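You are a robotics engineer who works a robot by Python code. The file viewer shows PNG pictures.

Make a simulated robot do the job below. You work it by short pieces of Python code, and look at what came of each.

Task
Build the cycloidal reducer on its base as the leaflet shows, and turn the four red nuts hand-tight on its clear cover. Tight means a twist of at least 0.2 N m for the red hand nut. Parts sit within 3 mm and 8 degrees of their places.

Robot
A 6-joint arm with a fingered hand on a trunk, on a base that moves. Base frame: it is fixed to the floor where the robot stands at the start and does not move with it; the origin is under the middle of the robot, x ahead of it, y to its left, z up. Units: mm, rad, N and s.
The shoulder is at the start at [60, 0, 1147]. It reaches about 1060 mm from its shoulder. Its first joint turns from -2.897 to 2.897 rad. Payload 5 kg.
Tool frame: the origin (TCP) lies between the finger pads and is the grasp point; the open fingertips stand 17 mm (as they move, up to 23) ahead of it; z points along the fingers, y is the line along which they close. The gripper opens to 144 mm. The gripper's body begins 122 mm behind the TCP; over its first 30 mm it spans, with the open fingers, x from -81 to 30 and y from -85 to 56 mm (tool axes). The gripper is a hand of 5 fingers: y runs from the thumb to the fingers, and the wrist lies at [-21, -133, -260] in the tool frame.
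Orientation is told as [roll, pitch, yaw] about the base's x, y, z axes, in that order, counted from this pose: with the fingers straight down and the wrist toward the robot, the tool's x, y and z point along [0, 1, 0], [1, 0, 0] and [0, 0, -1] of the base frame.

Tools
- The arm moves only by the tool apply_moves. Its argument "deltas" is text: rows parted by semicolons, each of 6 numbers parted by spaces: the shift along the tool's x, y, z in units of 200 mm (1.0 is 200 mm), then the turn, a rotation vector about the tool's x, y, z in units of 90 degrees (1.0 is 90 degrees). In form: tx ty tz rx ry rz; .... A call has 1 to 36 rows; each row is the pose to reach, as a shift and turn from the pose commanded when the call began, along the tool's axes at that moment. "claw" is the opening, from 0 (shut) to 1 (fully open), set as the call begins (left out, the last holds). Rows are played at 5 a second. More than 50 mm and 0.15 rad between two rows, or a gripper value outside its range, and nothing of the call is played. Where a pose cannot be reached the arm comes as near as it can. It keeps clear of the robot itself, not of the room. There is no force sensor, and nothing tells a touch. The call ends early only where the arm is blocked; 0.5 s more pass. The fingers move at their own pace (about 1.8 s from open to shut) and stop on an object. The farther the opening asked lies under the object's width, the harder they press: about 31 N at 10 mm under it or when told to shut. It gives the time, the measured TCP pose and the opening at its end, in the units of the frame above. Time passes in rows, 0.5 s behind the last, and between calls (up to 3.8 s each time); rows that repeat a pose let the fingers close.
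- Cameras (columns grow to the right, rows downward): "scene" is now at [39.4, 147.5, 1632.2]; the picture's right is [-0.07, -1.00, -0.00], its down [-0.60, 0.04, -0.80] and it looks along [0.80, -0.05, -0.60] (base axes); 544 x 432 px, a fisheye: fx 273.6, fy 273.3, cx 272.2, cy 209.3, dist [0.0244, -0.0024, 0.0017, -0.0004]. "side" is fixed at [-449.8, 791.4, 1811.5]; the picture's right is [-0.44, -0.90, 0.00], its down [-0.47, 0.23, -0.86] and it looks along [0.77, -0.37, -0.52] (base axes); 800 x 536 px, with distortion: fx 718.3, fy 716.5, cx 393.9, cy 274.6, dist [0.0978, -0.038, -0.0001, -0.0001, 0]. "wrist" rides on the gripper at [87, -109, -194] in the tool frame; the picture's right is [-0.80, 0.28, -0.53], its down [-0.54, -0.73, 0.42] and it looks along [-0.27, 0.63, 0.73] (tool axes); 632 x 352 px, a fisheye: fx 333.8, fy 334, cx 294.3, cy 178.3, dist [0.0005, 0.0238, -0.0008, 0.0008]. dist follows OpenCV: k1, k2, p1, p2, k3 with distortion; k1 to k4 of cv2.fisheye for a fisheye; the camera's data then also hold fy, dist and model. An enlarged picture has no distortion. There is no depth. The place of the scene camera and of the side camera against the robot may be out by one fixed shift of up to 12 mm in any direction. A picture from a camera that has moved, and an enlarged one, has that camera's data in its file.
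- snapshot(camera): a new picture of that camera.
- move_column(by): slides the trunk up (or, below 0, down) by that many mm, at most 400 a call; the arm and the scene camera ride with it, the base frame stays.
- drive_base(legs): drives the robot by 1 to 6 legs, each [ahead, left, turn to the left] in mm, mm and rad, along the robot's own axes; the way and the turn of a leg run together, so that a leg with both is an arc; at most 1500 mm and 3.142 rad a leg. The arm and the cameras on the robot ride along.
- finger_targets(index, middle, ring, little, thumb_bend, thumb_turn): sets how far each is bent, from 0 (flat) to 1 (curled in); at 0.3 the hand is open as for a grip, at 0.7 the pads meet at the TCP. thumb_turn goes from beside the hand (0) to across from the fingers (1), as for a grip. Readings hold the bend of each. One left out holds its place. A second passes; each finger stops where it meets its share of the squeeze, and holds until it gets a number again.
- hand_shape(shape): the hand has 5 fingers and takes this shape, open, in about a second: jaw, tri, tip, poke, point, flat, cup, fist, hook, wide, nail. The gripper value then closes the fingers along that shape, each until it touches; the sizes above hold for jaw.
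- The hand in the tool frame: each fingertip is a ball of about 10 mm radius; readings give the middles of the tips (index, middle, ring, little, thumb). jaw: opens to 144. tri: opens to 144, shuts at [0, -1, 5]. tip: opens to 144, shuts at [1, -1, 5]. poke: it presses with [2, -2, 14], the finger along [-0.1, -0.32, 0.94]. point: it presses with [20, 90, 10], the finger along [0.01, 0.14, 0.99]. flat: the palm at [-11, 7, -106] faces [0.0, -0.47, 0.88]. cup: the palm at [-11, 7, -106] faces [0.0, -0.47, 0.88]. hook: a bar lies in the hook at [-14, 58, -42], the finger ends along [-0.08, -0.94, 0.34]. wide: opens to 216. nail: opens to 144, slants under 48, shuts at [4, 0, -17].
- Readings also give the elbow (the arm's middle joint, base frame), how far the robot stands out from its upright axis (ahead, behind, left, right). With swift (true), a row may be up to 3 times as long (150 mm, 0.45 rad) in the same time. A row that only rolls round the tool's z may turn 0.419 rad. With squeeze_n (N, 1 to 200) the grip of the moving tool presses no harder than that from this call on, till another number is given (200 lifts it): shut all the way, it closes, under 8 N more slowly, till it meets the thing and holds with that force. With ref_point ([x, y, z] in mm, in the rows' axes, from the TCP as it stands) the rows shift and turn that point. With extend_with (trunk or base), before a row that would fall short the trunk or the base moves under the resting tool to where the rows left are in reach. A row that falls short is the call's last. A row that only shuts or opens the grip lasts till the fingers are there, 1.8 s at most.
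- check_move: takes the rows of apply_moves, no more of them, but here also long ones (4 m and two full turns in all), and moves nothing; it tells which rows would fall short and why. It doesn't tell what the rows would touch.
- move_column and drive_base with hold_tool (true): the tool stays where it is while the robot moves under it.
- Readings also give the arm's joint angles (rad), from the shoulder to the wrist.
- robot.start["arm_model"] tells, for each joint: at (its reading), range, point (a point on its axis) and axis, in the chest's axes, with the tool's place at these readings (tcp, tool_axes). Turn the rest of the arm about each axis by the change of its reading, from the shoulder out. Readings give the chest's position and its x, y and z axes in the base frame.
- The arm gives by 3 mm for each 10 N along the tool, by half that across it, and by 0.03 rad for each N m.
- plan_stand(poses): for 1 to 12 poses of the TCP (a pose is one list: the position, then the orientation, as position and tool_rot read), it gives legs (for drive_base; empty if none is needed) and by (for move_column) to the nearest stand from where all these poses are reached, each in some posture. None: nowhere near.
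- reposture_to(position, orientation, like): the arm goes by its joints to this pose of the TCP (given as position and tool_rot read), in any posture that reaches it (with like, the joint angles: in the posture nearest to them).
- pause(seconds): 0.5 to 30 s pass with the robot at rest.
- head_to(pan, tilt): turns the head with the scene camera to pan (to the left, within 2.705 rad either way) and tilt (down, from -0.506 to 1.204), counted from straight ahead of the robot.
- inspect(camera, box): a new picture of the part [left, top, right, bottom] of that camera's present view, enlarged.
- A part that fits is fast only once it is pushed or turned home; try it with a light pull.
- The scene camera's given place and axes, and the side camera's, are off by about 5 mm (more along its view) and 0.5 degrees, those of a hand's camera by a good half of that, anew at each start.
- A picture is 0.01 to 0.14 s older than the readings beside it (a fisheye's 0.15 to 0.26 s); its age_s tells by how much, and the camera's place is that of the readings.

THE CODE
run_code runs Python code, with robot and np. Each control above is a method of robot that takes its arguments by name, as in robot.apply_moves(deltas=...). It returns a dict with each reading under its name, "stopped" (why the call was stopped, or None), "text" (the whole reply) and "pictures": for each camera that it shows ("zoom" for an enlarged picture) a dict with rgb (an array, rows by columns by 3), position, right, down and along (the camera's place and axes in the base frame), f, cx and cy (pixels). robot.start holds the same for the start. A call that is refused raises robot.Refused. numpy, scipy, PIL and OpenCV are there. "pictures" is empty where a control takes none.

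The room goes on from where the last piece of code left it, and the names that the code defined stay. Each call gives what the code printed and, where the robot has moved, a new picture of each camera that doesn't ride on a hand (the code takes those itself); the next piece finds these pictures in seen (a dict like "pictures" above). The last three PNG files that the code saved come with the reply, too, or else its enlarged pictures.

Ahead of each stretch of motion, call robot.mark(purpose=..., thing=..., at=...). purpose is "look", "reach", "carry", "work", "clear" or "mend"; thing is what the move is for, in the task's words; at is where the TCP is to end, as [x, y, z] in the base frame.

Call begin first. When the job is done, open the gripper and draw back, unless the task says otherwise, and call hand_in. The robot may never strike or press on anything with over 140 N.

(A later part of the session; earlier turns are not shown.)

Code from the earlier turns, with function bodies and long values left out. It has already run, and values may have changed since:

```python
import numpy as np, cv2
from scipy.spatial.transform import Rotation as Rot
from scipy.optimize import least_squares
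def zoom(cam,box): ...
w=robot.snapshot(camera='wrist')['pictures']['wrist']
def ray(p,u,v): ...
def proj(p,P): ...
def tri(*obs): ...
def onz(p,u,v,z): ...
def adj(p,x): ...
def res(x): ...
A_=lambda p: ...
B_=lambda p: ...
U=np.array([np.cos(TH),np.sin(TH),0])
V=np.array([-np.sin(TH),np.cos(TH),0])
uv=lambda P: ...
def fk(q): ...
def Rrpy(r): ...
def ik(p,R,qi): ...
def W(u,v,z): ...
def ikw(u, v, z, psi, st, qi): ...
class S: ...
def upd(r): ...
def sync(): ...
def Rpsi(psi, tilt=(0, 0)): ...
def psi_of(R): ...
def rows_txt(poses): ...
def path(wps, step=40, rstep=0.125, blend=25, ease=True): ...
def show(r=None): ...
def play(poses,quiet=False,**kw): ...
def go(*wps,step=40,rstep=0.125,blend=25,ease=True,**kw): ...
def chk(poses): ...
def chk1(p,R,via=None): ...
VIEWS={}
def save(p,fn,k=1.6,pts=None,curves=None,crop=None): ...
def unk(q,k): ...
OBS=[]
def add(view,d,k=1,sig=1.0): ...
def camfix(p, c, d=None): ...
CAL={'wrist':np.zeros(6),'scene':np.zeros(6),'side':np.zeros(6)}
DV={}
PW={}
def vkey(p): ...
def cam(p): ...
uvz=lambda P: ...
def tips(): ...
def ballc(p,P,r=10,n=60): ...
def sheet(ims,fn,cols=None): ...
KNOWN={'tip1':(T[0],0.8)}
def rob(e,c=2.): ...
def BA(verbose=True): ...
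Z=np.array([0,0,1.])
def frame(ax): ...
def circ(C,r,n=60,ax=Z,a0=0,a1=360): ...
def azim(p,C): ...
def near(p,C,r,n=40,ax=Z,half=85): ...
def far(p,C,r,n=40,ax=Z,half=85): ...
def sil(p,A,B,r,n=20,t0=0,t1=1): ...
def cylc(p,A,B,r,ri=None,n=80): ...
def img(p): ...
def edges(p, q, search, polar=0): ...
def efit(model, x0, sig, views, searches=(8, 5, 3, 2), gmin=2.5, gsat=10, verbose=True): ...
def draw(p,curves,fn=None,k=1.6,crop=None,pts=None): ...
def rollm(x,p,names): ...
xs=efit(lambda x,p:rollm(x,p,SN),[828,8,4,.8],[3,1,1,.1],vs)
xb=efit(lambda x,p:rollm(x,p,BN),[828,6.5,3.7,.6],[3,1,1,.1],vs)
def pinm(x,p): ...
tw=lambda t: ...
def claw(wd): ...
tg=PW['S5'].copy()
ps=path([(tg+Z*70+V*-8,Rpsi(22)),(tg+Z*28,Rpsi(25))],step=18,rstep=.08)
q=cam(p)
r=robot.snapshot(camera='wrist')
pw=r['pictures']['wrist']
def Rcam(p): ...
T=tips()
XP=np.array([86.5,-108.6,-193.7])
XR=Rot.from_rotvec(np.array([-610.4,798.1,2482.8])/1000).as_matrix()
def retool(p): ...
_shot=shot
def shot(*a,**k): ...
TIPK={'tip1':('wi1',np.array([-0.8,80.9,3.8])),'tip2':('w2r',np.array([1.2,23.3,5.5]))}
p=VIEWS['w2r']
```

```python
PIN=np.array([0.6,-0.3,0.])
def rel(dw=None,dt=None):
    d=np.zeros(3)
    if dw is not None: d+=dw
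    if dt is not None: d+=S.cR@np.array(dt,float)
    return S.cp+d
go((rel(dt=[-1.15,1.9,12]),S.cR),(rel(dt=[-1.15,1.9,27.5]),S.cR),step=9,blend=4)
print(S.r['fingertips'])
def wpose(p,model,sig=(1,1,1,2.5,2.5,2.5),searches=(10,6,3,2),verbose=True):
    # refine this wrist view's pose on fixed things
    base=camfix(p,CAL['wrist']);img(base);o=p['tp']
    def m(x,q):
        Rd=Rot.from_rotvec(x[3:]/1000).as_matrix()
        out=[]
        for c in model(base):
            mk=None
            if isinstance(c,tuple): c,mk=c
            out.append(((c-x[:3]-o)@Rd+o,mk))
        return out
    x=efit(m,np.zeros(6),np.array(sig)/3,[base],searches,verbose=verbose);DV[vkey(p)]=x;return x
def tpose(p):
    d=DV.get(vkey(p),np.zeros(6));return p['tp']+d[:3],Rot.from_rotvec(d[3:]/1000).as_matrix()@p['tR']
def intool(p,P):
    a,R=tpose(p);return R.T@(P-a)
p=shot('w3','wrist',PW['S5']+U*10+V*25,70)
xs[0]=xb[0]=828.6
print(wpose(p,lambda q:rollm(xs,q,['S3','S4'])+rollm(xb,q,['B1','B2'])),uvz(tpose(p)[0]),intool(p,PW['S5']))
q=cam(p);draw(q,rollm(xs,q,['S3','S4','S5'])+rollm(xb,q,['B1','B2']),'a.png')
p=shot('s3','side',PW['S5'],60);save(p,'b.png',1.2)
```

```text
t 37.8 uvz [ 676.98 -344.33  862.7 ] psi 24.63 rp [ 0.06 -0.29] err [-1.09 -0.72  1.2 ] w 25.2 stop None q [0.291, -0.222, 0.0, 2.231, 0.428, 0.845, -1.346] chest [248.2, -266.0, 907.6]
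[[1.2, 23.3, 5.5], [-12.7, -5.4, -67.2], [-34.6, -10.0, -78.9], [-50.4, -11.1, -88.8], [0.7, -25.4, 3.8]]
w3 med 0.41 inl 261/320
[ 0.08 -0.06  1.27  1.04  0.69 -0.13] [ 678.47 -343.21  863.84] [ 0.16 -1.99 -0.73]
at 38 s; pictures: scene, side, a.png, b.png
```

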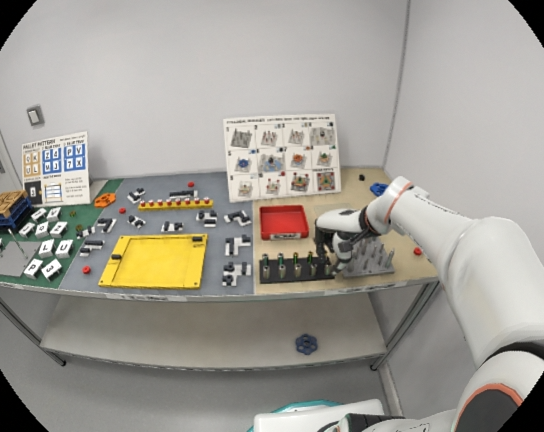

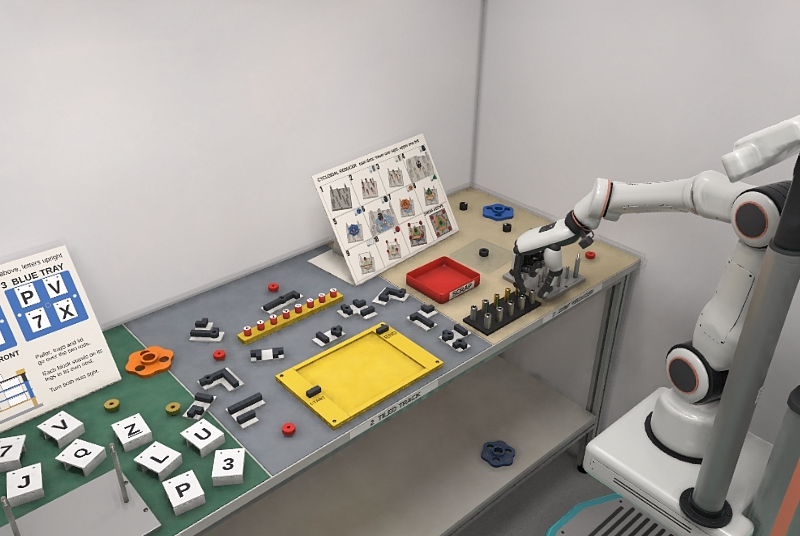

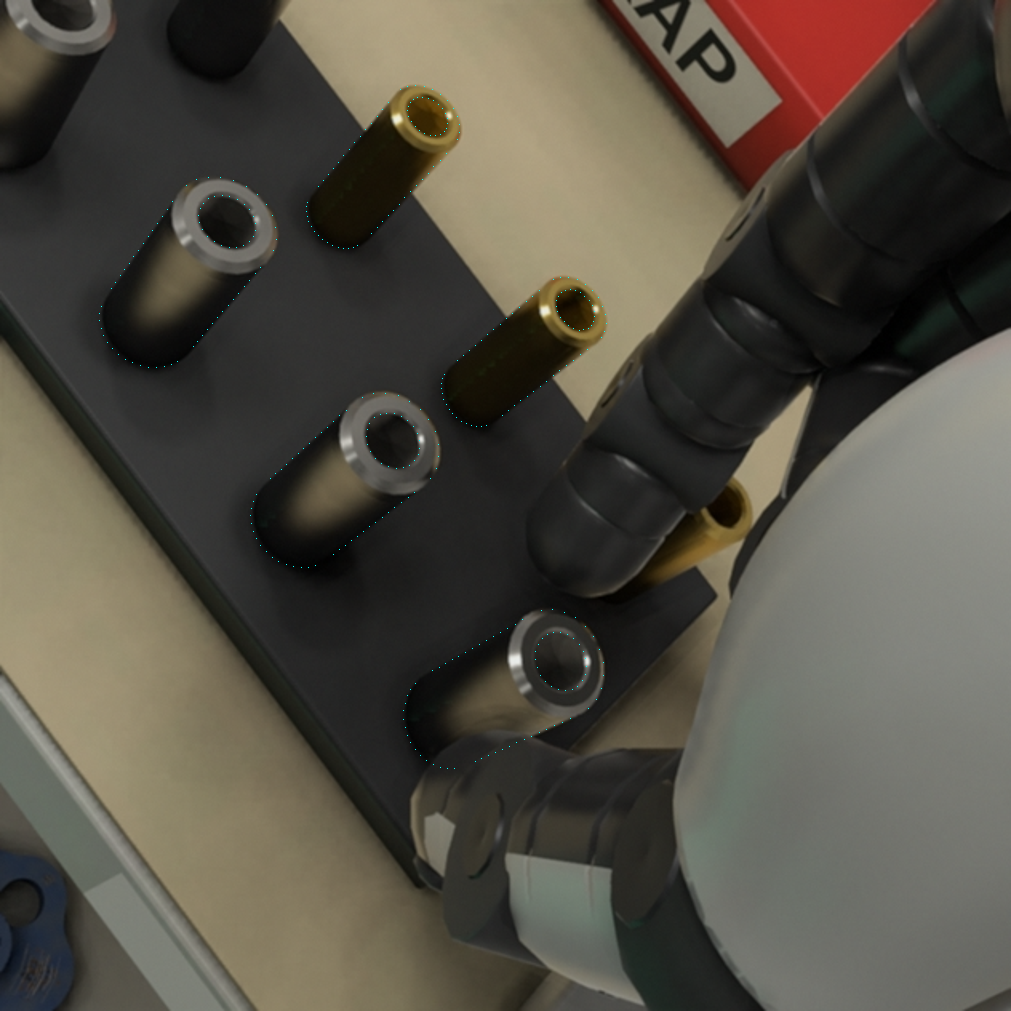

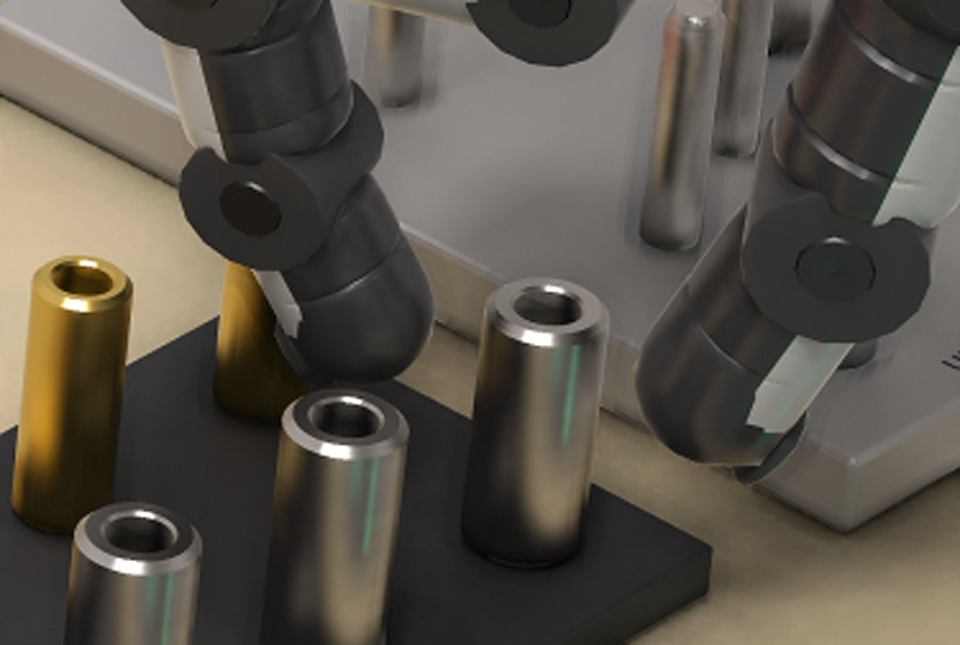

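```python
p0=VIEWS['w3'];p=shot('w3b','wrist',PW['S5']+U*10+V*25,70);print(p['position']-p0['position'],p['cx'],p0['cx'],p['age_s'])
print(wpose(p,lambda q:rollm(xs,q,['S3','S4'])+rollm(xb,q,['B1','B2'])),uvz(tpose(p)[0]),intool(p,PW['S5']))
g=lambda a:cv2.cvtColor(a['rgb'],cv2.COLOR_RGB2GRAY).astype(np.float32)[50:380,30:320]
print(cv2.phaseCorrelate(g(p0),g(p)))
def ballfit(p,P,r,a0,a1,searches=(10,5,3)):
    # fit a fingertip's outline between image angles a0..a1 (deg, 0=right, 90=down)
    o=np.array(p['position']);d=(P-o)/np.linalg.norm(P-o);a=np.array(p['right'])-d*np.dot(d,p['right']);a/=np.linalg.norm(a);b=np.cross(d,a)
    t=np.radians(np.linspace(a0,a1,40))
    m=lambda x,q:[P+x[0]*a+x[1]*b+x[2]*(np.outer(np.cos(t),a)+np.outer(np.sin(t),b))]
    x=efit(m,[0,0,r],[2,2,.3],[p],searches);return P+x[0]*a+x[1]*b,x[2],m(x,p)
a,R=tpose(p);q=cam(p)
Pi=a+R@np.array([1.2,23.3,5.5]);c1,r1,m1=ballfit(q,Pi,9.7,40,200);print(r1,R.T@(c1-a))
qs=cam(shot('s3b','side',PW['S5'],60));c2,r2,m2=ballfit(qs,Pi,9.7,-20,110)
X,e=tri((q,proj(q,c1)),(qs,proj(qs,c2)));print(r2,'index',R.T@(X-a),e,'rel roller',R.T@(X-PW['S5']))
Pt=a+R@np.array([.7,-25.4,3.8]);c3,r3,m3=ballfit(qs,Pt,11,80,200);print(r3,R.T@(c3-PW['S5']))
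sheet([draw(q,m1,None,1.6,crop=[230,250,480,560]),draw(qs,m2+m3+rollm(xs,qs,['S5']),None,1.6,crop=[200,150,720,480])],'a.png')
```

```text
[0. 0. 0.] 373.6 373.6 0.214
w3b med 0.42 inl 261/320
[ 0.08 -0.06  1.27  1.05  0.7  -0.15] [ 678.47 -343.21  863.84] [ 0.16 -1.99 -0.73]
((0.0006564177223538081, 0.015059800925314448), 0.9942318499529803)
w3b med 0.30 inl 35/40
9.895105866002181 [ 0.34 23.    5.34]
s3b med 0.33 inl 31/40
10.298161538825553 index [-0.03 23.46  6.5 ] [0.3, 0.3] rel roller [-0.19 25.44  7.23]
s3b med 0.42 inl 32/40
10.948000818519468 [  0.63 -23.81   4.78]
at 38 s; pictures: a.png
```

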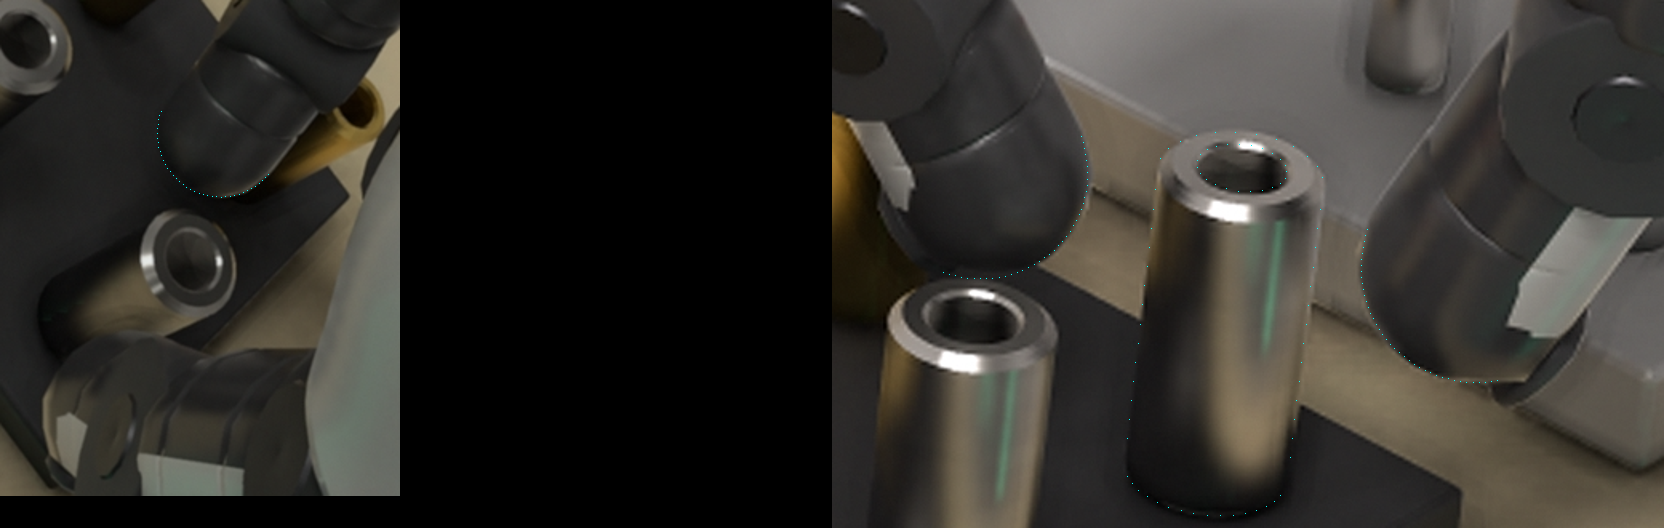

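```python
LOG=[]
def look(name,P,rad,model,**k):
    p=shot(name,'wrist',P,rad);x=wpose(p,model,**k);a,R=tpose(p)
    e=np.r_[uvz(a)-uvz(S.cp),Rot.from_matrix(R@S.cR.T).as_rotvec()*1000]
    LOG.append((name,uvz(S.cp),e,uvz(S.p)-uvz(S.cp),uvz(p['tp'])-uvz(S.cp)))
    print('true',uvz(a),'true-cmd',e,'read-cmd',LOG[-1][3],'camread-cmd',LOG[-1][4]);return p
go((rel(dt=[0,-1.2,2.2]),S.cR))
p=look('w4',PW['S5']+U*10+V*25,70,lambda q:rollm(xs,q,['S3','S4'])+rollm(xb,q,['B1','B2']));print(intool(p,PW['S5']))
```

```text
t 38.3 uvz [ 676.71 -345.7   860.6 ] psi 24.86 rp [ 0.   -0.23] err [-0.07 -1.35  1.3 ] w 25.2 stop None q [0.293, -0.222, 0.0, 2.236, 0.435, 0.84, -1.354] chest [248.2, -266.0, 907.6]
w4 med 0.38 inl 276/320
true [ 678.12 -344.13  861.75] true-cmd [ 0.98  0.29  2.45  5.36 -3.49 -4.09] read-cmd [-0.42 -1.28  1.3 ] camread-cmd [ 1.07 -0.73  1.69]
[ 0.85 -1.27 -2.81]
at 38 s; pictures: scene, side, 108_zoom.png
```

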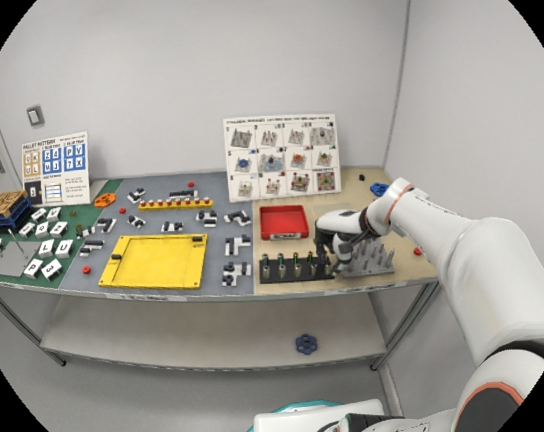

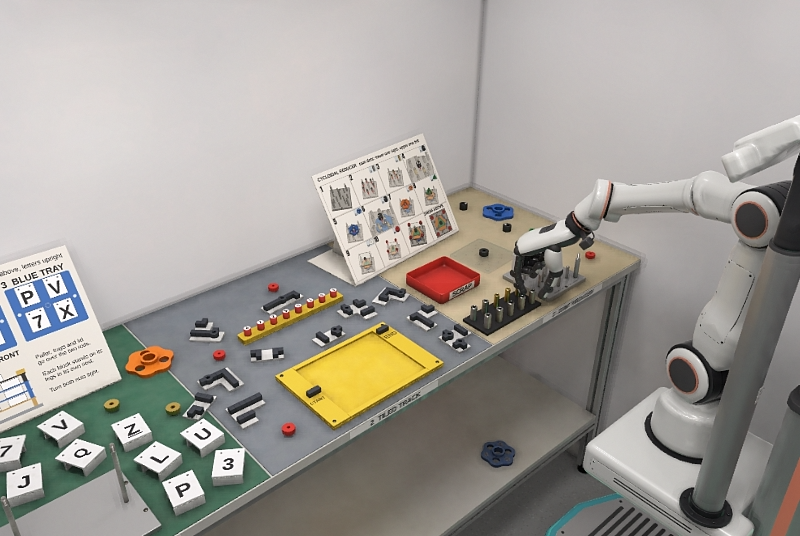

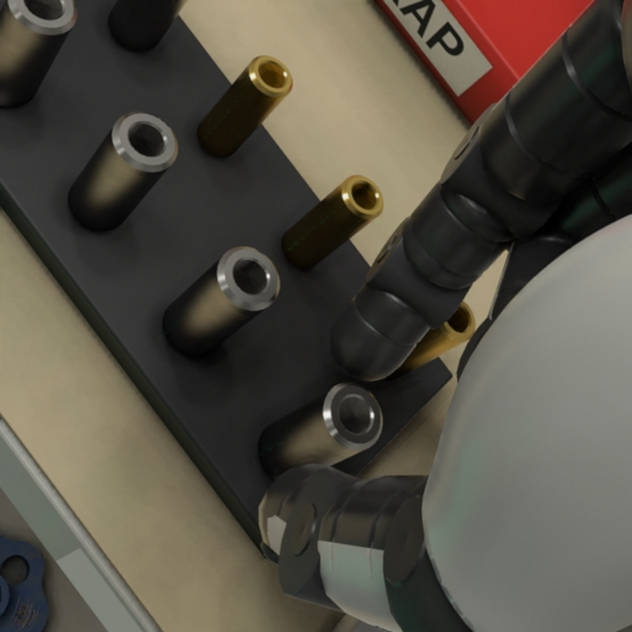

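```python
def grip(wd,sq=None,n=1):
    kw={} if sq is None else dict(squeeze_n=sq)
    r=play([(S.cp,S.cR)]*n,claw=claw(wd),**kw);print(r['fingertips'][0],r['fingertips'][4]);return r
grip(0,7)
def rmodel(C,ax,dim,p,tmask=None):
    # C: centre of the roller's top; ax: its axis
    zb,r,ri,ch=dim;ax=ax/np.linalg.norm(ax);B=C-ax*36
    return sil(p,B,C,r,24,.06,.94)+[circ(C,ri,36,ax),near(p,B+ax*ch,r,30,ax,half=80),far(p,C-ax*ch,r,20,ax,half=85),circ(C,r-ch,40,ax)]
def fitroller(views,C0,dim,ax0=Z,sig=(2,2,1,.08,.08),searches=(10,6,3,2)):
    f=lambda x:(C0+U*x[0]+V*x[1]+Z*x[2],ax0+U*x[3]+V*x[4])
    x=efit(lambda x,p:rmodel(*f(x),dim,p),np.zeros(5),np.array(sig)/3,views,searches)
    C,ax=f(x);ax=ax/np.linalg.norm(ax);return C,ax
p=look('w5',PW['S5']+U*10+V*25,70,lambda q:rollm(xs,q,['S3','S4'])+rollm(xb,q,['B1','B2']))
vs=[cam(p),cam(shot('s5','side',PW['S5']-Z*10,50)),cam(shot('c5','scene',PW['S5']-Z*10,45))]
C,ax=fitroller(vs,PW['S5'],xs);print('shift',uvz(C)-uvz(PW['S5']),'axis',uv(ax)*57.3,'tool',intool(p,C),intool(p,C-36*ax))
def panel(q,curves,P,rad,size=520):
    c=proj(q,P);h=q['f']*rad/np.dot(P-q['position'],q['along'])
    return draw(q,curves,None,size/(2*h),crop=[c[0]-h,c[1]-h,c[0]+h,c[1]+h])
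sheet([panel(q,rmodel(C,ax,xs,q),C-Z*12,36) for q in vs],'a.png')
```

```text
t 39.6 uvz [ 676.64 -345.58  860.6 ] psi 24.75 rp [ 0.11 -0.34] err [-0.17 -1.25  1.3 ] w 9.9 stop None q [0.293, -0.222, 0.0, 2.238, 0.435, 0.84, -1.354] chest [248.2, -266.0, 907.6]
[2.5, 14.2, 5.7] [0.3, -17.2, 4.7]
w5 med 0.35 inl 278/320
true [ 677.22 -344.79  860.29] true-cmd [ 0.08 -0.37  0.99  4.97 -3.63 -4.27] read-cmd [-0.49 -1.16  1.3 ] camread-cmd [ 0.95 -0.51  1.72]
w5 med 0.94 inl 91/174; s5 med 0.93 inl 91/174; c5 med 0.82 inl 94/174
shift [ 0.04 -0.54 -0.64] axis [1.63 0.87] tool [ 0.56 -0.36 -3.63] [ 0.44 -1.73 32.35]
at 40 s; pictures: scene, side, a.png
```

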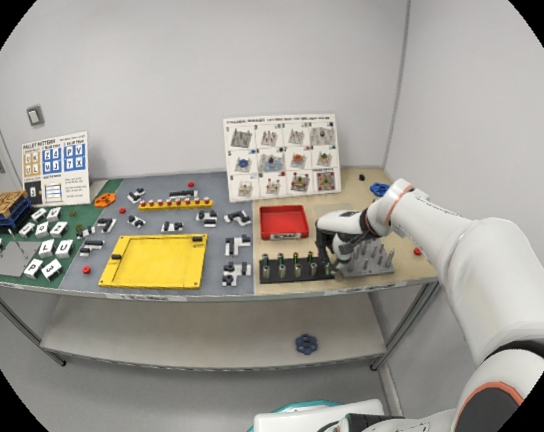

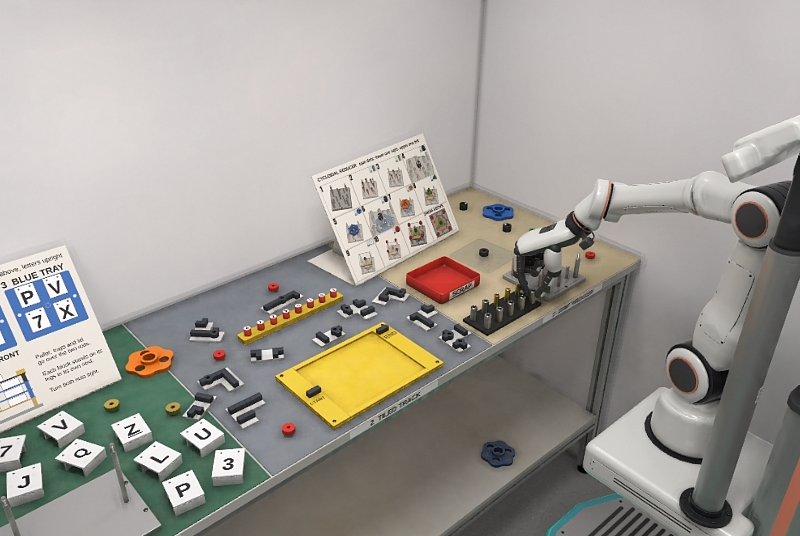

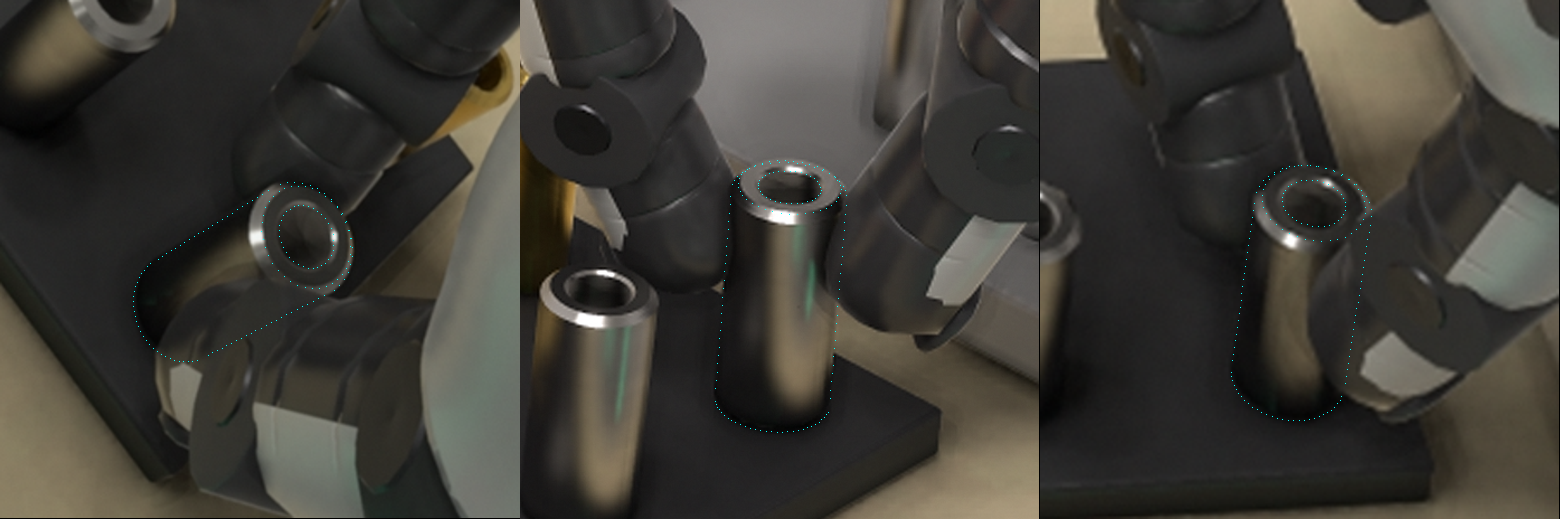

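```python
a,R=tpose(VIEWS['w2r'])
for n,a1,b1 in (('iPIP',(291,10),(326,234)),('iDIP',(352,265),(361,394)),('tIP',(1013,331),(628,628)),('tMCP',(1165,20),(705,493))):
    X,e=tri((cam(VIEWS['s2']),unk(a1,1.5)),(cam(VIEWS['c2']),unk(b1,1.8)));print(n,R.T@(X-a),e)
def hand(wd):
    h=wd/2;k=(wd-25)/2
    return [((0.5,h+10,5.5),(3,h+18,-17),10.5),((3,h+18,-17),(7,36+.4*k,-50),11.5),((7,36+.4*k,-50),(10,48,-98),12),
      ((0.5,-h-11.5,4),(2,-h-26,-23),11.5),((2,-h-26,-23),(8,-46-.35*k,-72),13),
      ((-15,47,-42),(-13,5,-44),11.5),((-13,5,-44),(-12.6,-5,-67),11),((-38,44,-48),(-36,1,-53),11.5),((-58,36,-58),(-54,-2,-63),11.5),((-15,47,-42),(-15,50,-95),12),((-38,44,-48),(-38,48,-95),12),((-58,36,-58),(-62,42,-105),12)]
def clear(p,R,wd,obs,hd=None):
    best=(1e9,None)
    for i,(a,b,r) in enumerate((hd or hand)(wd)):
        P=(np.array(a)+np.linspace(0,1,12)[:,None]*(np.array(b,float)-a))@R.T+p
        for n,(c,ro,zt) in obs.items():
            dr=np.maximum(np.linalg.norm(P[:,:2]-c[:2],axis=1)-ro,0);dz=np.maximum(P[:,2]-zt,0);d=np.hypot(dr,dz).min()-r
            if d<best[0]: best=(round(d,1),n,i)
    return best
RN=['R%d'%i for i in range(7)];IN=['I0','I1','I2'];PN=['BL','BR','FR','FL']
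def obst(skip=()):
    o={n:(PW[n],8,869) for n in RN};o.update({n:(PW[n],3.3,876) for n in IN});o.update({n+'b':(PW[n],6.5,869) for n in IN})
    o.update({n:(PW[n],6,887) for n in PN});o.update({n+'s':(PW[n],3,903) for n in PN});o['shaft']=(PW['shaft'],4,894);o['sq']=(PW['shaft'],7,870)
    return {k:v for k,v in o.items() if k not in skip}
for n in RN+IN:
    print(n,[(ps_,clear(np.r_[PW[n][:2],865.5],Rpsi(ps_),24 if n in RN else 21,obst([n,n+'b']))[0]) for ps_ in range(-60,61,10)])
```

```text
iPIP [ 17.35  45.42 -47.21] [0.1, 0.1]
iDIP [ 11.62  36.33 -12.31] [0.3, 0.3]
tIP [ 12.77 -39.02 -23.67] [0.3, 0.3]
tMCP [ 15.83 -51.13 -68.93] [0.1, 0.1]
R0 [(-60, np.float64(1.3)), (-50, np.float64(0.0)), (-40, np.float64(0.8)), (-30, np.float64(3.6)), (-20, np.float64(3.0)), (-10, np.float64(-1.0)), (0, np.float64(-5.1)), (10, np.float64(-9.4)), (20, np.float64(-11.5)), (30, np.float64(-11.5)), (40, np.float64(-11.5)), (50, np.float64(-7.7)), (60, np.float64(-3.2))]
R1 [(-60, np.float64(4.1)), (-50, np.float64(4.2)), (-40, np.float64(5.9)), (-30, np.float64(0.9)), (-20, np.float64(-4.3)), (-10, np.float64(-9.6)), (0, np.float64(-11.5)), (10, np.float64(-11.5)), (20, np.float64(-9.2)), (30, np.float64(-6.2)), (40, np.float64(-6.1)), (50, np.float64(-5.0)), (60, np.float64(-2.1))]
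R2 [(-60, np.float64(-10.5)), (-50, np.float64(-7.6)), (-40, np.float64(-3.8)), (-30, np.float64(-5.3)), (-20, np.float64(-10.6)), (-10, np.float64(-11.5)), (0, np.float64(-11.5)), (10, np.float64(-7.8)), (20, np.float64(-2.4)), (30, np.float64(2.5)), (40, np.float64(2.0)), (50, np.float64(0.2)), (60, np.float64(0.5))]
R3 [(-60, np.float64(-0.3)), (-50, np.float64(0.9)), (-40, np.float64(4.1)), (-30, np.float64(8.5)), (-20, np.float64(8.2)), (-10, np.float64(4.5)), (0, np.float64(1.2)), (10, np.float64(-0.7)), (20, np.float64(-0.7)), (30, np.float64(1.2)), (40, np.float64(4.4)), (50, np.float64(4.0)), (60, np.float64(2.7))]
R4 [(-60, np.float64(-3.8)), (-50, np.float64(-2.3)), (-40, np.float64(-1.1)), (-30, np.float64(-0.0)), (-20, np.float64(0.1)), (-10, np.float64(-4.3)), (0, np.float64(-8.3)), (10, np.float64(-10.5)), (20, np.float64(-10.5)), (30, np.float64(-7.7)), (40, np.float64(-8.4)), (50, np.float64(-11.5)), (60, np.float64(-11.5))]
R5 [(-60, np.float64(-11.5)), (-50, np.float64(-9.5)), (-40, np.float64(-5.2)), (-30, np.float64(-0.5)), (-20, np.float64(-0.1)), (-10, np.float64(1.5)), (0, np.float64(-0.9)), (10, np.float64(-3.9)), (20, np.float64(-5.7)), (30, np.float64(-0.6)), (40, np.float64(-1.5)), (50, np.float64(0.1)), (60, np.float64(3.5))]
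R6 [(-60, np.float64(-11.3)), (-50, np.float64(-10.5)), (-40, np.float64(-7.7)), (-30, np.float64(-5.9)), (-20, np.float64(-5.7)), (-10, np.float64(-5.2)), (0, np.float64(-3.7)), (10, np.float64(-2.2)), (20, np.float64(-1.1)), (30, np.float64(0.0)), (40, np.float64(1.6)), (50, np.float64(3.6)), (60, np.float64(5.3))]
I0 [(-60, np.float64(-3.5)), (-50, np.float64(-1.0)), (-40, np.float64(0.3)), (-30, np.float64(-2.7)), (-20, np.float64(-7.1)), (-10, np.float64(-11.5)), (0, np.float64(-11.5)), (10, np.float64(-11.5)), (20, np.float64(-10.5)), (30, np.float64(-10.5)), (40, np.float64(-9.8)), (50, np.float64(-6.0)), (60, np.float64(-2.5))]
I1 [(-60, np.float64(-11.5)), (-50, np.float64(-11.5)), (-40, np.float64(-7.5)), (-30, np.float64(-4.5)), (-20, np.float64(-2.1)), (-10, np.float64(3.3)), (0, np.float64(-0.0)), (10, np.float64(-3.1)), (20, np.float64(-4.5)), (30, np.float64(-3.6)), (40, np.float64(-1.0)), (50, np.float64(3.0)), (60, np.float64(1.5))]
I2 [(-60, np.float64(-8.4)), (-50, np.float64(-5.8)), (-40, np.float64(-2.2)), (-30, np.float64(1.7)), (-20, np.float64(-0.3)), (-10, np.float64(-4.4)), (0, np.float64(-8.9)), (10, np.float64(-11.5)), (20, np.float64(-11.5)), (30, np.float64(-11.5)), (40, np.float64(-9.0)), (50, np.float64(-11.5)), (60, np.float64(-11.5))]
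at 40 s; pictures: none, as the robot has not moved
```

```python
def hand(wd):
    h=wd/2;k=(wd-25)/2
    iD=(2,h+23.8-.15*k,-12.3);iP=(7,45.4+.35*k,-47);tI=(2,-h-26.5+.3*k,-23.7);tM=(5,-51-.25*k,-69)
    return [((0.5,h+10,5.5),iD,10.3),(iD,iP,10.8),(iP,(10,48,-98),12),((0.5,-h-11.5,4),tI,11.3),(tI,tM,12),
      ((-15,47,-42),(-13,5,-44),11),((-13,5,-44),(-12.6,-5,-67),10.5),((-38,44,-48),(-36,1,-53),11),((-58,36,-58),(-54,-2,-63),11),((-15,47,-42),(-15,50,-95),12),((-38,44,-48),(-38,48,-95),12),((-58,36,-58),(-62,42,-105),12)]
print('psi   ',' '.join('%5d'%a for a in range(-90,81,10)))
for n in RN+IN:
    row=[]
    for ps_ in range(-90,81,10):
        ob=obst([n,n+'b'])
        for zz in np.arange(865.5,900,1):
            if clear(np.r_[PW[n][:2],zz],Rpsi(ps_),22 if n in RN else 19,ob)[0]>=2.5: break
        row.append(zz-865.5)
    print(n,'   ',' '.join('%5d'%a for a in row))
```

```text
psi      -90   -80   -70   -60   -50   -40   -30   -20   -10     0    10    20    30    40    50    60    70    80
R0        34    34    27     1     4     2     0     0    17    25    27    28    29    28    26    22    34    34
R1         4     2     1     5     5     2     0    34    34    34    34    34    34    33     8     6    10     0
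R2        28    29    29    29    28    34    34    34    34    34    34    34     0     0     3     3    16    24
R3        34    34    31     8     2     0     0     5     0     9    14    15    11     4     5     3    31    34
R4        34    34     8     7     6     5     6    14    22    26    27    34    34    34    34    34    34    34
R5        18    24    26    27    25    22    14     4    10    14    12    10     6     4     3     0     0     8
R6        34    34    34    34    34    34    34    34     8     7     6     5     4     1     0     2     5    34
I0        13    16    17    16    13    14    34    34    34    34    34    34    34    22    21    19    15     7
I1        34    34    34    34    34    34    34    18     0     6    12    13    12     8     0    14    19    21
I2        34    20    21    21    20    18    11    16    19    21    22    22    34    34    34    34    34    34
at 40 s; pictures: none, as the robot has not moved
```

```python
ANG={'R5':-90.};ANG.update({n:-90+360/7*k for n,k in zip(['R6','R0','R1','R2','R3','R4'],range(1,7))})
LOC={n:56*np.array([np.cos(np.radians(a)),np.sin(np.radians(a))]) for n,a in ANG.items()}
LOC.update({n:30*np.array([np.cos(np.radians(a)),np.sin(np.radians(a))]) for n,a in (('I0',0),('I1',120),('I2',240))})
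LOC.update(BL=np.array([56,56.]),BR=np.array([56,-56.]),FR=np.array([-56,-56.]),FL=np.array([-56,56.]),shaft=np.zeros(2))
def r2(a): return np.array([[np.cos(a),-np.sin(a)],[np.sin(a),np.cos(a)]])
s=least_squares(lambda x:np.concatenate([x[:2]+x[3]*r2(x[2])@LOC[n]-uv(PW[n]) for n in LOC]),[732,-461,0,1]);print(s.x,np.degrees(s.x[2]),s.x[3]*1000,np.abs(s.fun).max())
BC=s.x[:2].copy();BY=s.x[2];ZB=PW['R0'][2]-35.2
print([PW[n][2]-ZB for n in('R0','I0','BL','shaft')],ZB)
def bp(n,h=0):
    l=LOC[n] if isinstance(n,str) else np.array(n,float);q=BC+r2(BY)@l;return W(q[0],q[1],ZB+h)
HT={**{n:35.2 for n in RN},**{n:43.2 for n in IN},**{n:70.3 for n in PN},'shaft':61.2}
DONE=set()
def segdist(P,o,a,b):
    # distance between the sight lines P->o and the segment a-b, and where along the sight line
    d1=o-P;d2=b-a;r=P-a;A=(d1*d1).sum(1);E=d2@d2;F=r@d2;C_=(d1*r).sum(1);B=d1@d2
    s_=np.clip((B*F-C_*E)/np.maximum(A*E-B*B,1e-9),0,1);t=np.clip((B*s_+F)/E,0,1);s_=np.clip((B*t-C_)/A,0,1)
    return np.linalg.norm(P+s_[:,None]*d1-(a+t[:,None]*d2),axis=1)
def handcaps(a,R,wd,full=True):
    L=hand(wd)+[((5,-51,-78),(8,-42,-112),22),((10,48,-108),(0,-60,-160),24),((-20,48,-108),(-30,-60,-160),24),((-55,45,-112),(-45,-60,-160),24)]
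    return [(a+R@np.array(p,float),a+R@np.array(q,float),r+1.5) for p,q,r in L]
def vis(p,P,caps):
    m=np.ones(len(P));o=np.array(p['position'])
    for a,b,r in caps: m*=segdist(P,o,a,b)>r
    return m
def basecaps():
    c={}
    for n in RN: c[n]=(bp(n),bp(n,33),8.6) if n in DONE else (bp(n),bp(n,33),4.4)
    for n in IN: c[n]=(bp(n),bp(n,33),7) if n in DONE else (bp(n),bp(n,41),3.8)
    for n in PN: c[n]=(bp(n),bp(n,52),6.6);c[n+'s']=(bp(n,54),bp(n,68),3.4)
    c['shaft']=(bp('shaft'),bp('shaft',59),5.5);return c
def basem(p,extra=(),low=True):
    bc=basecaps();o=[]
    for n in RN+IN+PN+['shaft']:
        B=bp(n);T_=bp(n,HT[n])
        if n in DONE and n in RN+IN:
            d=xs if n in RN else xb;T_=bp(n,36);cs=[]   # loose on their pins: not used
            if n in IN: T_=bp(n,HT[n]);cs=[far(p,T_-Z*1.2,3.25,14,half=90),circ(T_,2.1,16)]
        elif n in PN: cs=sil(p,B,bp(n,54),5.92,14,.08,.95)+[near(p,B,5.92,16,half=75),near(p,bp(n,54),5.92,24,half=130),far(p,T_-Z*.9,2.9,12,half=90)]
        elif n=='shaft': cs=sil(p,bp(n,40),T_,3.7,10,.1,.9)+[far(p,T_-Z*1.3,3.7,14,half=90)]
        else:
            r=3.85 if n in RN else 3.25;cs=(sil(p,B,T_,r,12,.1,.92)+[near(p,B,r,12,half=75)] if low else [])+[far(p,T_-Z*1.3,r,14,half=90)]
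        caps=[v for k,v in bc.items() if k not in(n,n+'s')]+list(extra)
        o+=[(c,vis(p,c,caps)) for c in cs]
    return o
def draw(p,curves,fn=None,k=1.6,crop=None,pts=None):
    cs=[]
    for c in curves:
        if isinstance(c,tuple): c=c[0] if c[1] is None else c[0][c[1]>0]
        if len(c): cs.append(np.atleast_2d(proj(p,c)))
    return save(p,fn,k,curves=cs,crop=crop,pts=pts)
def settle(t=0.5): return upd(robot.pause(seconds=t))
held=(intool(VIEWS['w5'],C),tpose(VIEWS['w5'])[1].T@ax)
tg=bp('R2',35.2+6+32.4)
robot.mark(purpose='carry',thing='steel roller',at=bp('R2',33.5).tolist())
go((np.r_[S.cp[:2],932],S.cR),(np.r_[tg[:2],932],Rpsi(35)),(tg,Rpsi(35)),step=22,blend=12,quiet=True);settle();show()
```

```text
[ 731.98 -461.37    0.      1.  ] 0.23748923629691737 998.8846537337006 0.3366408241680574
[np.float64(35.200000000000045), np.float64(43.19438302362312), np.float64(69.8137169138954), np.float64(60.98128823363595)] 832.9318140452875
t 42.8 uvz [ 706.76 -412.66  907.2 ] psi 34.89 rp [-0.06  0.06] err [-0.25 -1.77  0.67] w 9.4 stop None q [0.457, -0.054, 0.0, 1.95, 0.344, 1.185, -1.684] chest [248.4, -266.2, 907.6]
at 43 s; pictures: scene, side
```

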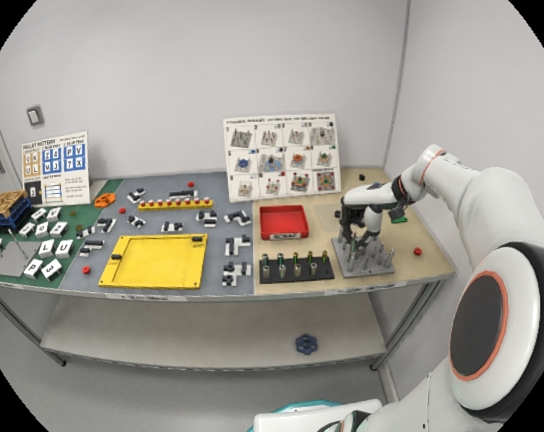

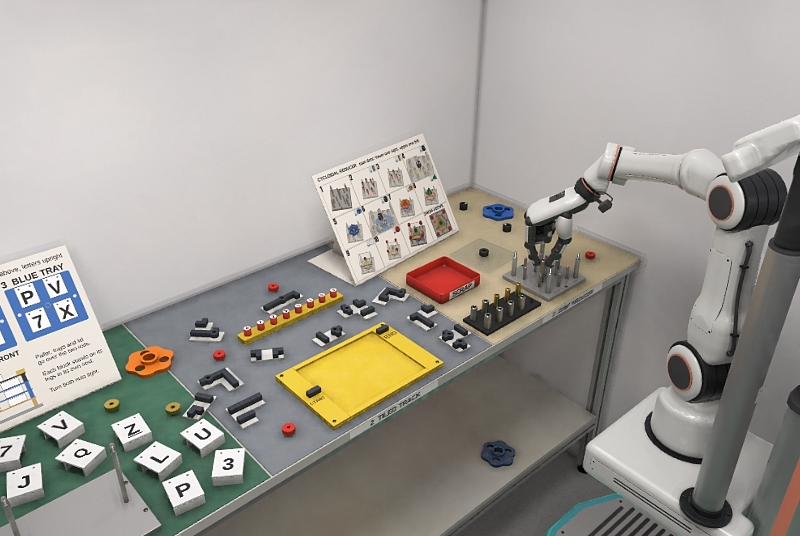

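```python
def rmodelv(C,ax,dim,p,caps):
    return [(c,vis(p,c,caps)) for c in rmodel(C,ax,dim,p)]
def fitroller(views,C0,dim,ax0=Z,caps=(),sig=(2,2,1,.08,.08),searches=(10,6,3,2)):
    f=lambda x:(C0+U*x[0]+V*x[1]+Z*x[2],ax0+U*x[3]+V*x[4])
    M={id(p):[m for _,m in rmodelv(C0,ax0,dim,p,caps)] for p in views}
    x=efit(lambda x,p:list(zip(rmodel(*f(x),dim,p),M[id(p)])),np.zeros(5),np.array(sig)/3,views,searches)
    C,ax=f(x);ax=ax/np.linalg.norm(ax);return C,ax
def vpose(p,model,sig=(1,1,1,.5,.5,.5),searches=(5,3,2)):
    # small pose correction of a scene or side view on fixed things
    base=cam(p);img(base);cs=model(base);o=np.mean(np.concatenate([c[0] if isinstance(c,tuple) else c for c in cs]),0)
    cs=[c if isinstance(c,tuple) else (c,None) for c in cs]
    x=efit(lambda x,q:[(c-x[0]*base['right']-x[1]*base['down'],m) for c,m in cs],np.zeros(2),[1,1],[base],searches,verbose=False)
    q=dict(base);q['position']=base['position']+x[0]*base['right']+x[1]*base['down'];q['shift']=x;return q
def wpose(p,model,sig=(1,1,1,2.5,2.5,2.5),searches=(10,6,3,2),verbose=True):
    base=camfix(p,CAL['wrist']);img(base);o=p['tp'];cs=[c if isinstance(c,tuple) else (c,None) for c in model(base)]
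    cs=[(c,m) for c,m in cs if m is None or m.sum()>0]
    def m(x,q):
        Rd=Rot.from_rotvec(x[3:]/1000).as_matrix();return [((c-x[:3]-o)@Rd+o,mk) for c,mk in cs]
    x=efit(m,np.zeros(6),np.array(sig)/3,[base],searches,verbose=verbose);DV[vkey(p)]=x;return x
def hover(tag,pin,dim,wd):
    global held
    C0=S.p+S.R@held[0];ax0=S.R@held[1];hc=handcaps(S.p,S.R,wd);ex=hc+[(C0,C0-36*ax0,dim[1]+1.5)]
    p=look('w'+tag,C0-Z*35+S.R@np.array([15,15,0]),85,lambda q:basem(q,ex))
    a,R=tpose(p);C0=a+R@held[0];ax0=R@held[1];hc=handcaps(a,R,wd)
    pz=shot('wz'+tag,'wrist',C0-Z*18,32)
    vs=[cam(pz)]+[vpose(shot(c[:2]+tag,c,C0-Z*35,rad),lambda q:basem(q,ex)) for c,rad in (('side',75),('scene',62))]
    print('shifts',[q['shift'] for q in vs[1:]])
    caps=[(x,y,r-2) for x,y,r in hc]+list(basecaps().values())
    C,ax=fitroller(vs,C0,dim,ax0,caps);held=(R.T@(C-a),R.T@ax);B=C-36*ax
    print('tool top',held[0],'bottom',R.T@(B-a),'tilt deg',uv(ax)*57.3,'bottom-pin',uvz(B)-uvz(bp(pin,HT[pin])))
    sheet([draw(cam(p),basem(cam(p),ex),None,520/632)]+[panel(q,rmodelv(C,ax,dim,q,caps)+basem(q,ex),C-Z*(18 if q is vs[0] else 28),r_) for q,r_ in zip(vs,(28,42,42))],'a.png',2)
    return C,ax
C,ax=hover('6','R2',xs,12)
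```

```text
w6 med 0.39 inl 155/446
true [ 706.96 -412.66  908.32] true-cmd [-0.51 -1.64  1.79  0.6  -0.62 -2.98] read-cmd [-0.71 -1.64  0.67] camread-cmd [-0.78 -2.85  2.19]
shifts [array([-0.38, -0.17]), array([-0.44, -0.26])]
wz6 med 0.69 inl 84/174; si6 med 0.94 inl 90/174; sc6 med 0.87 inl 92/174
tool top [ 1.15 -0.73 -4.01] bottom [ 0.4  -1.41 31.98] tilt deg [0.16 1.58] bottom-pin [-1.87 -2.1   8.21]
at 43 s; pictures: a.png
```

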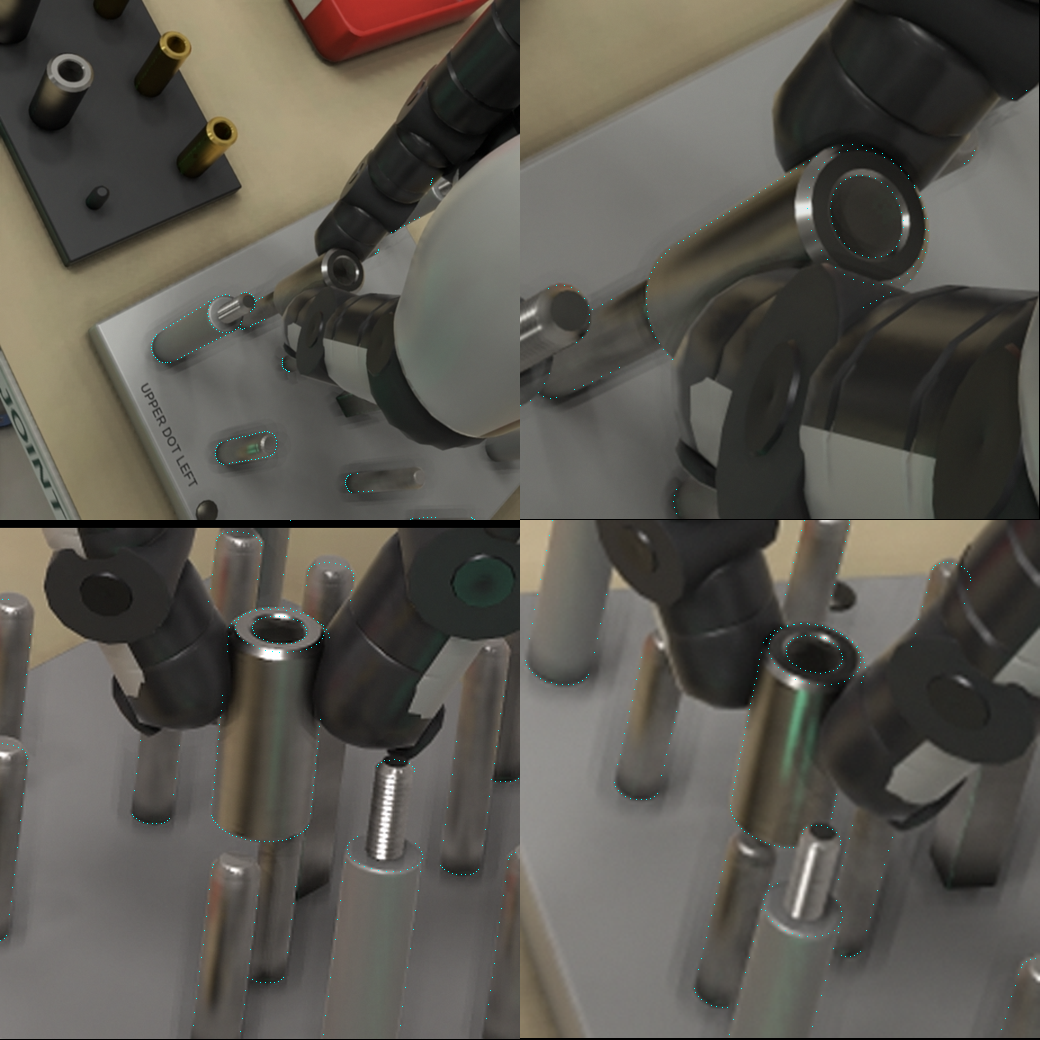

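```python
d=bp('R2',35.2+2)-(C-36*ax)
go((rel(d),S.cR),quiet=True);settle();show()
C,ax=hover('7','R2',xs,12)
```

```text
t 43.8 uvz [ 708.75 -410.71  901.1 ] psi 34.89 rp [-0.06  0.06] err [-0.1  -1.89  0.77] w 9.5 stop None q [0.449, -0.047, 0.0, 1.96, 0.356, 1.164, -1.682] chest [248.4, -266.1, 907.6]
w7 med 0.32 inl 139/472
true [ 709.01 -409.98  901.71] true-cmd [-0.33 -1.06  1.39  0.63 -0.14 -2.42] read-cmd [-0.59 -1.8   0.77] camread-cmd [-1.4  -1.45  1.28]
shifts [array([-0.39, -0.15]), array([-0.42, -0.28])]
wz7 med 0.63 inl 83/174; si7 med 0.77 inl 94/174; sc7 med 0.97 inl 78/174
tool top [ 1.33 -0.67 -4.15] bottom [ 0.45 -1.49 31.83] tilt deg [0.25 1.86] bottom-pin [0.07 0.58 1.75]
at 44 s; pictures: scene, side, a.png
```

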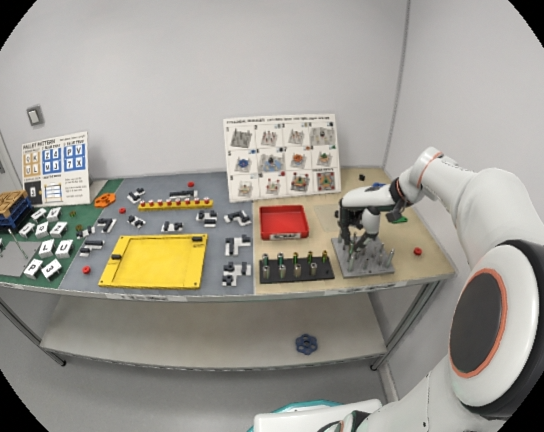

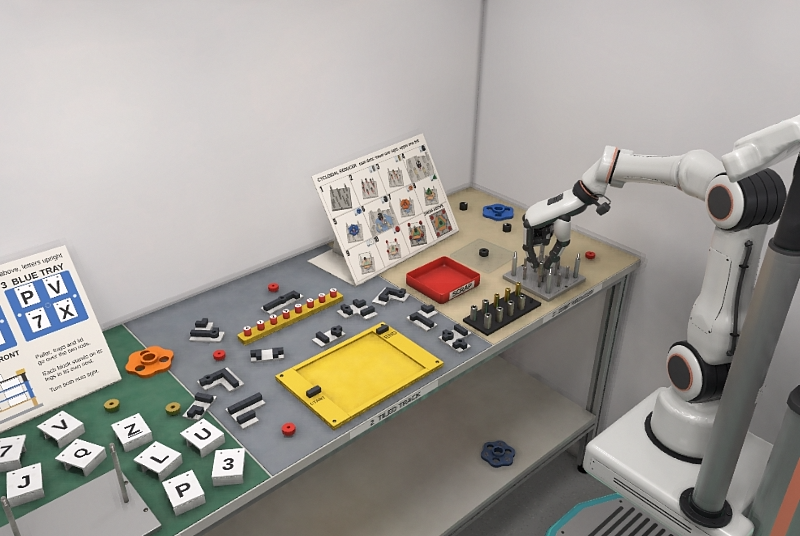

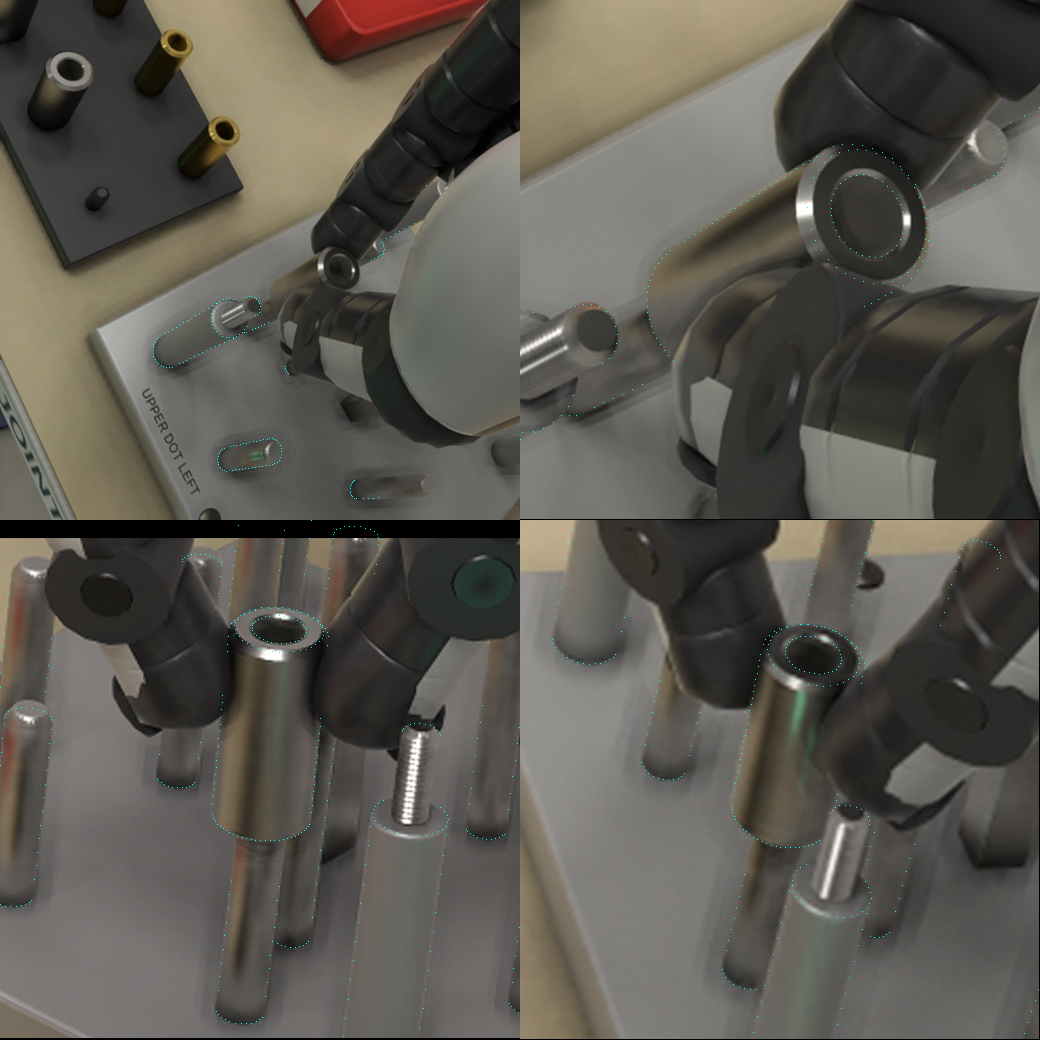

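```python
B=C-36*ax;e=bp('R2',35.2)-B;e[2]=0
go((rel(e-ax*2),S.cR),(rel(e-ax*11),S.cR),step=4,blend=1,quiet=True);settle();show()
C,ax=hover('8','R2',xs,12)
```

```text
t 45.7 uvz [ 706.93 -410.53  889.3 ] psi 34.89 rp [-0.06  0.06] err [-2.03 -1.25 -0.03] w 9.5 stop None q [0.447, -0.04, 0.0, 1.979, 0.375, 1.136, -1.693] chest [248.4, -266.2, 907.6]
w8 med 0.38 inl 125/426
true [ 709.38 -409.62  890.18] true-cmd [ 0.16  0.24  0.85  0.19 -0.71 -2.92] read-cmd [-2.29 -0.67 -0.03] camread-cmd [ 0.16 -0.11  1.18]
shifts [array([-0.37, -0.12]), array([-0.4 , -0.29])]
wz8 med 0.78 inl 56/174; si8 med 0.65 inl 102/174; sc8 med 0.85 inl 80/174
tool top [ 1.64 -0.65 -4.25] bottom [-0.98 -2.39 31.61] tilt deg [-0.16  5.01] bottom-pin [ 0.53 -0.77 -9.56]
at 46 s; pictures: scene, side, a.png
```

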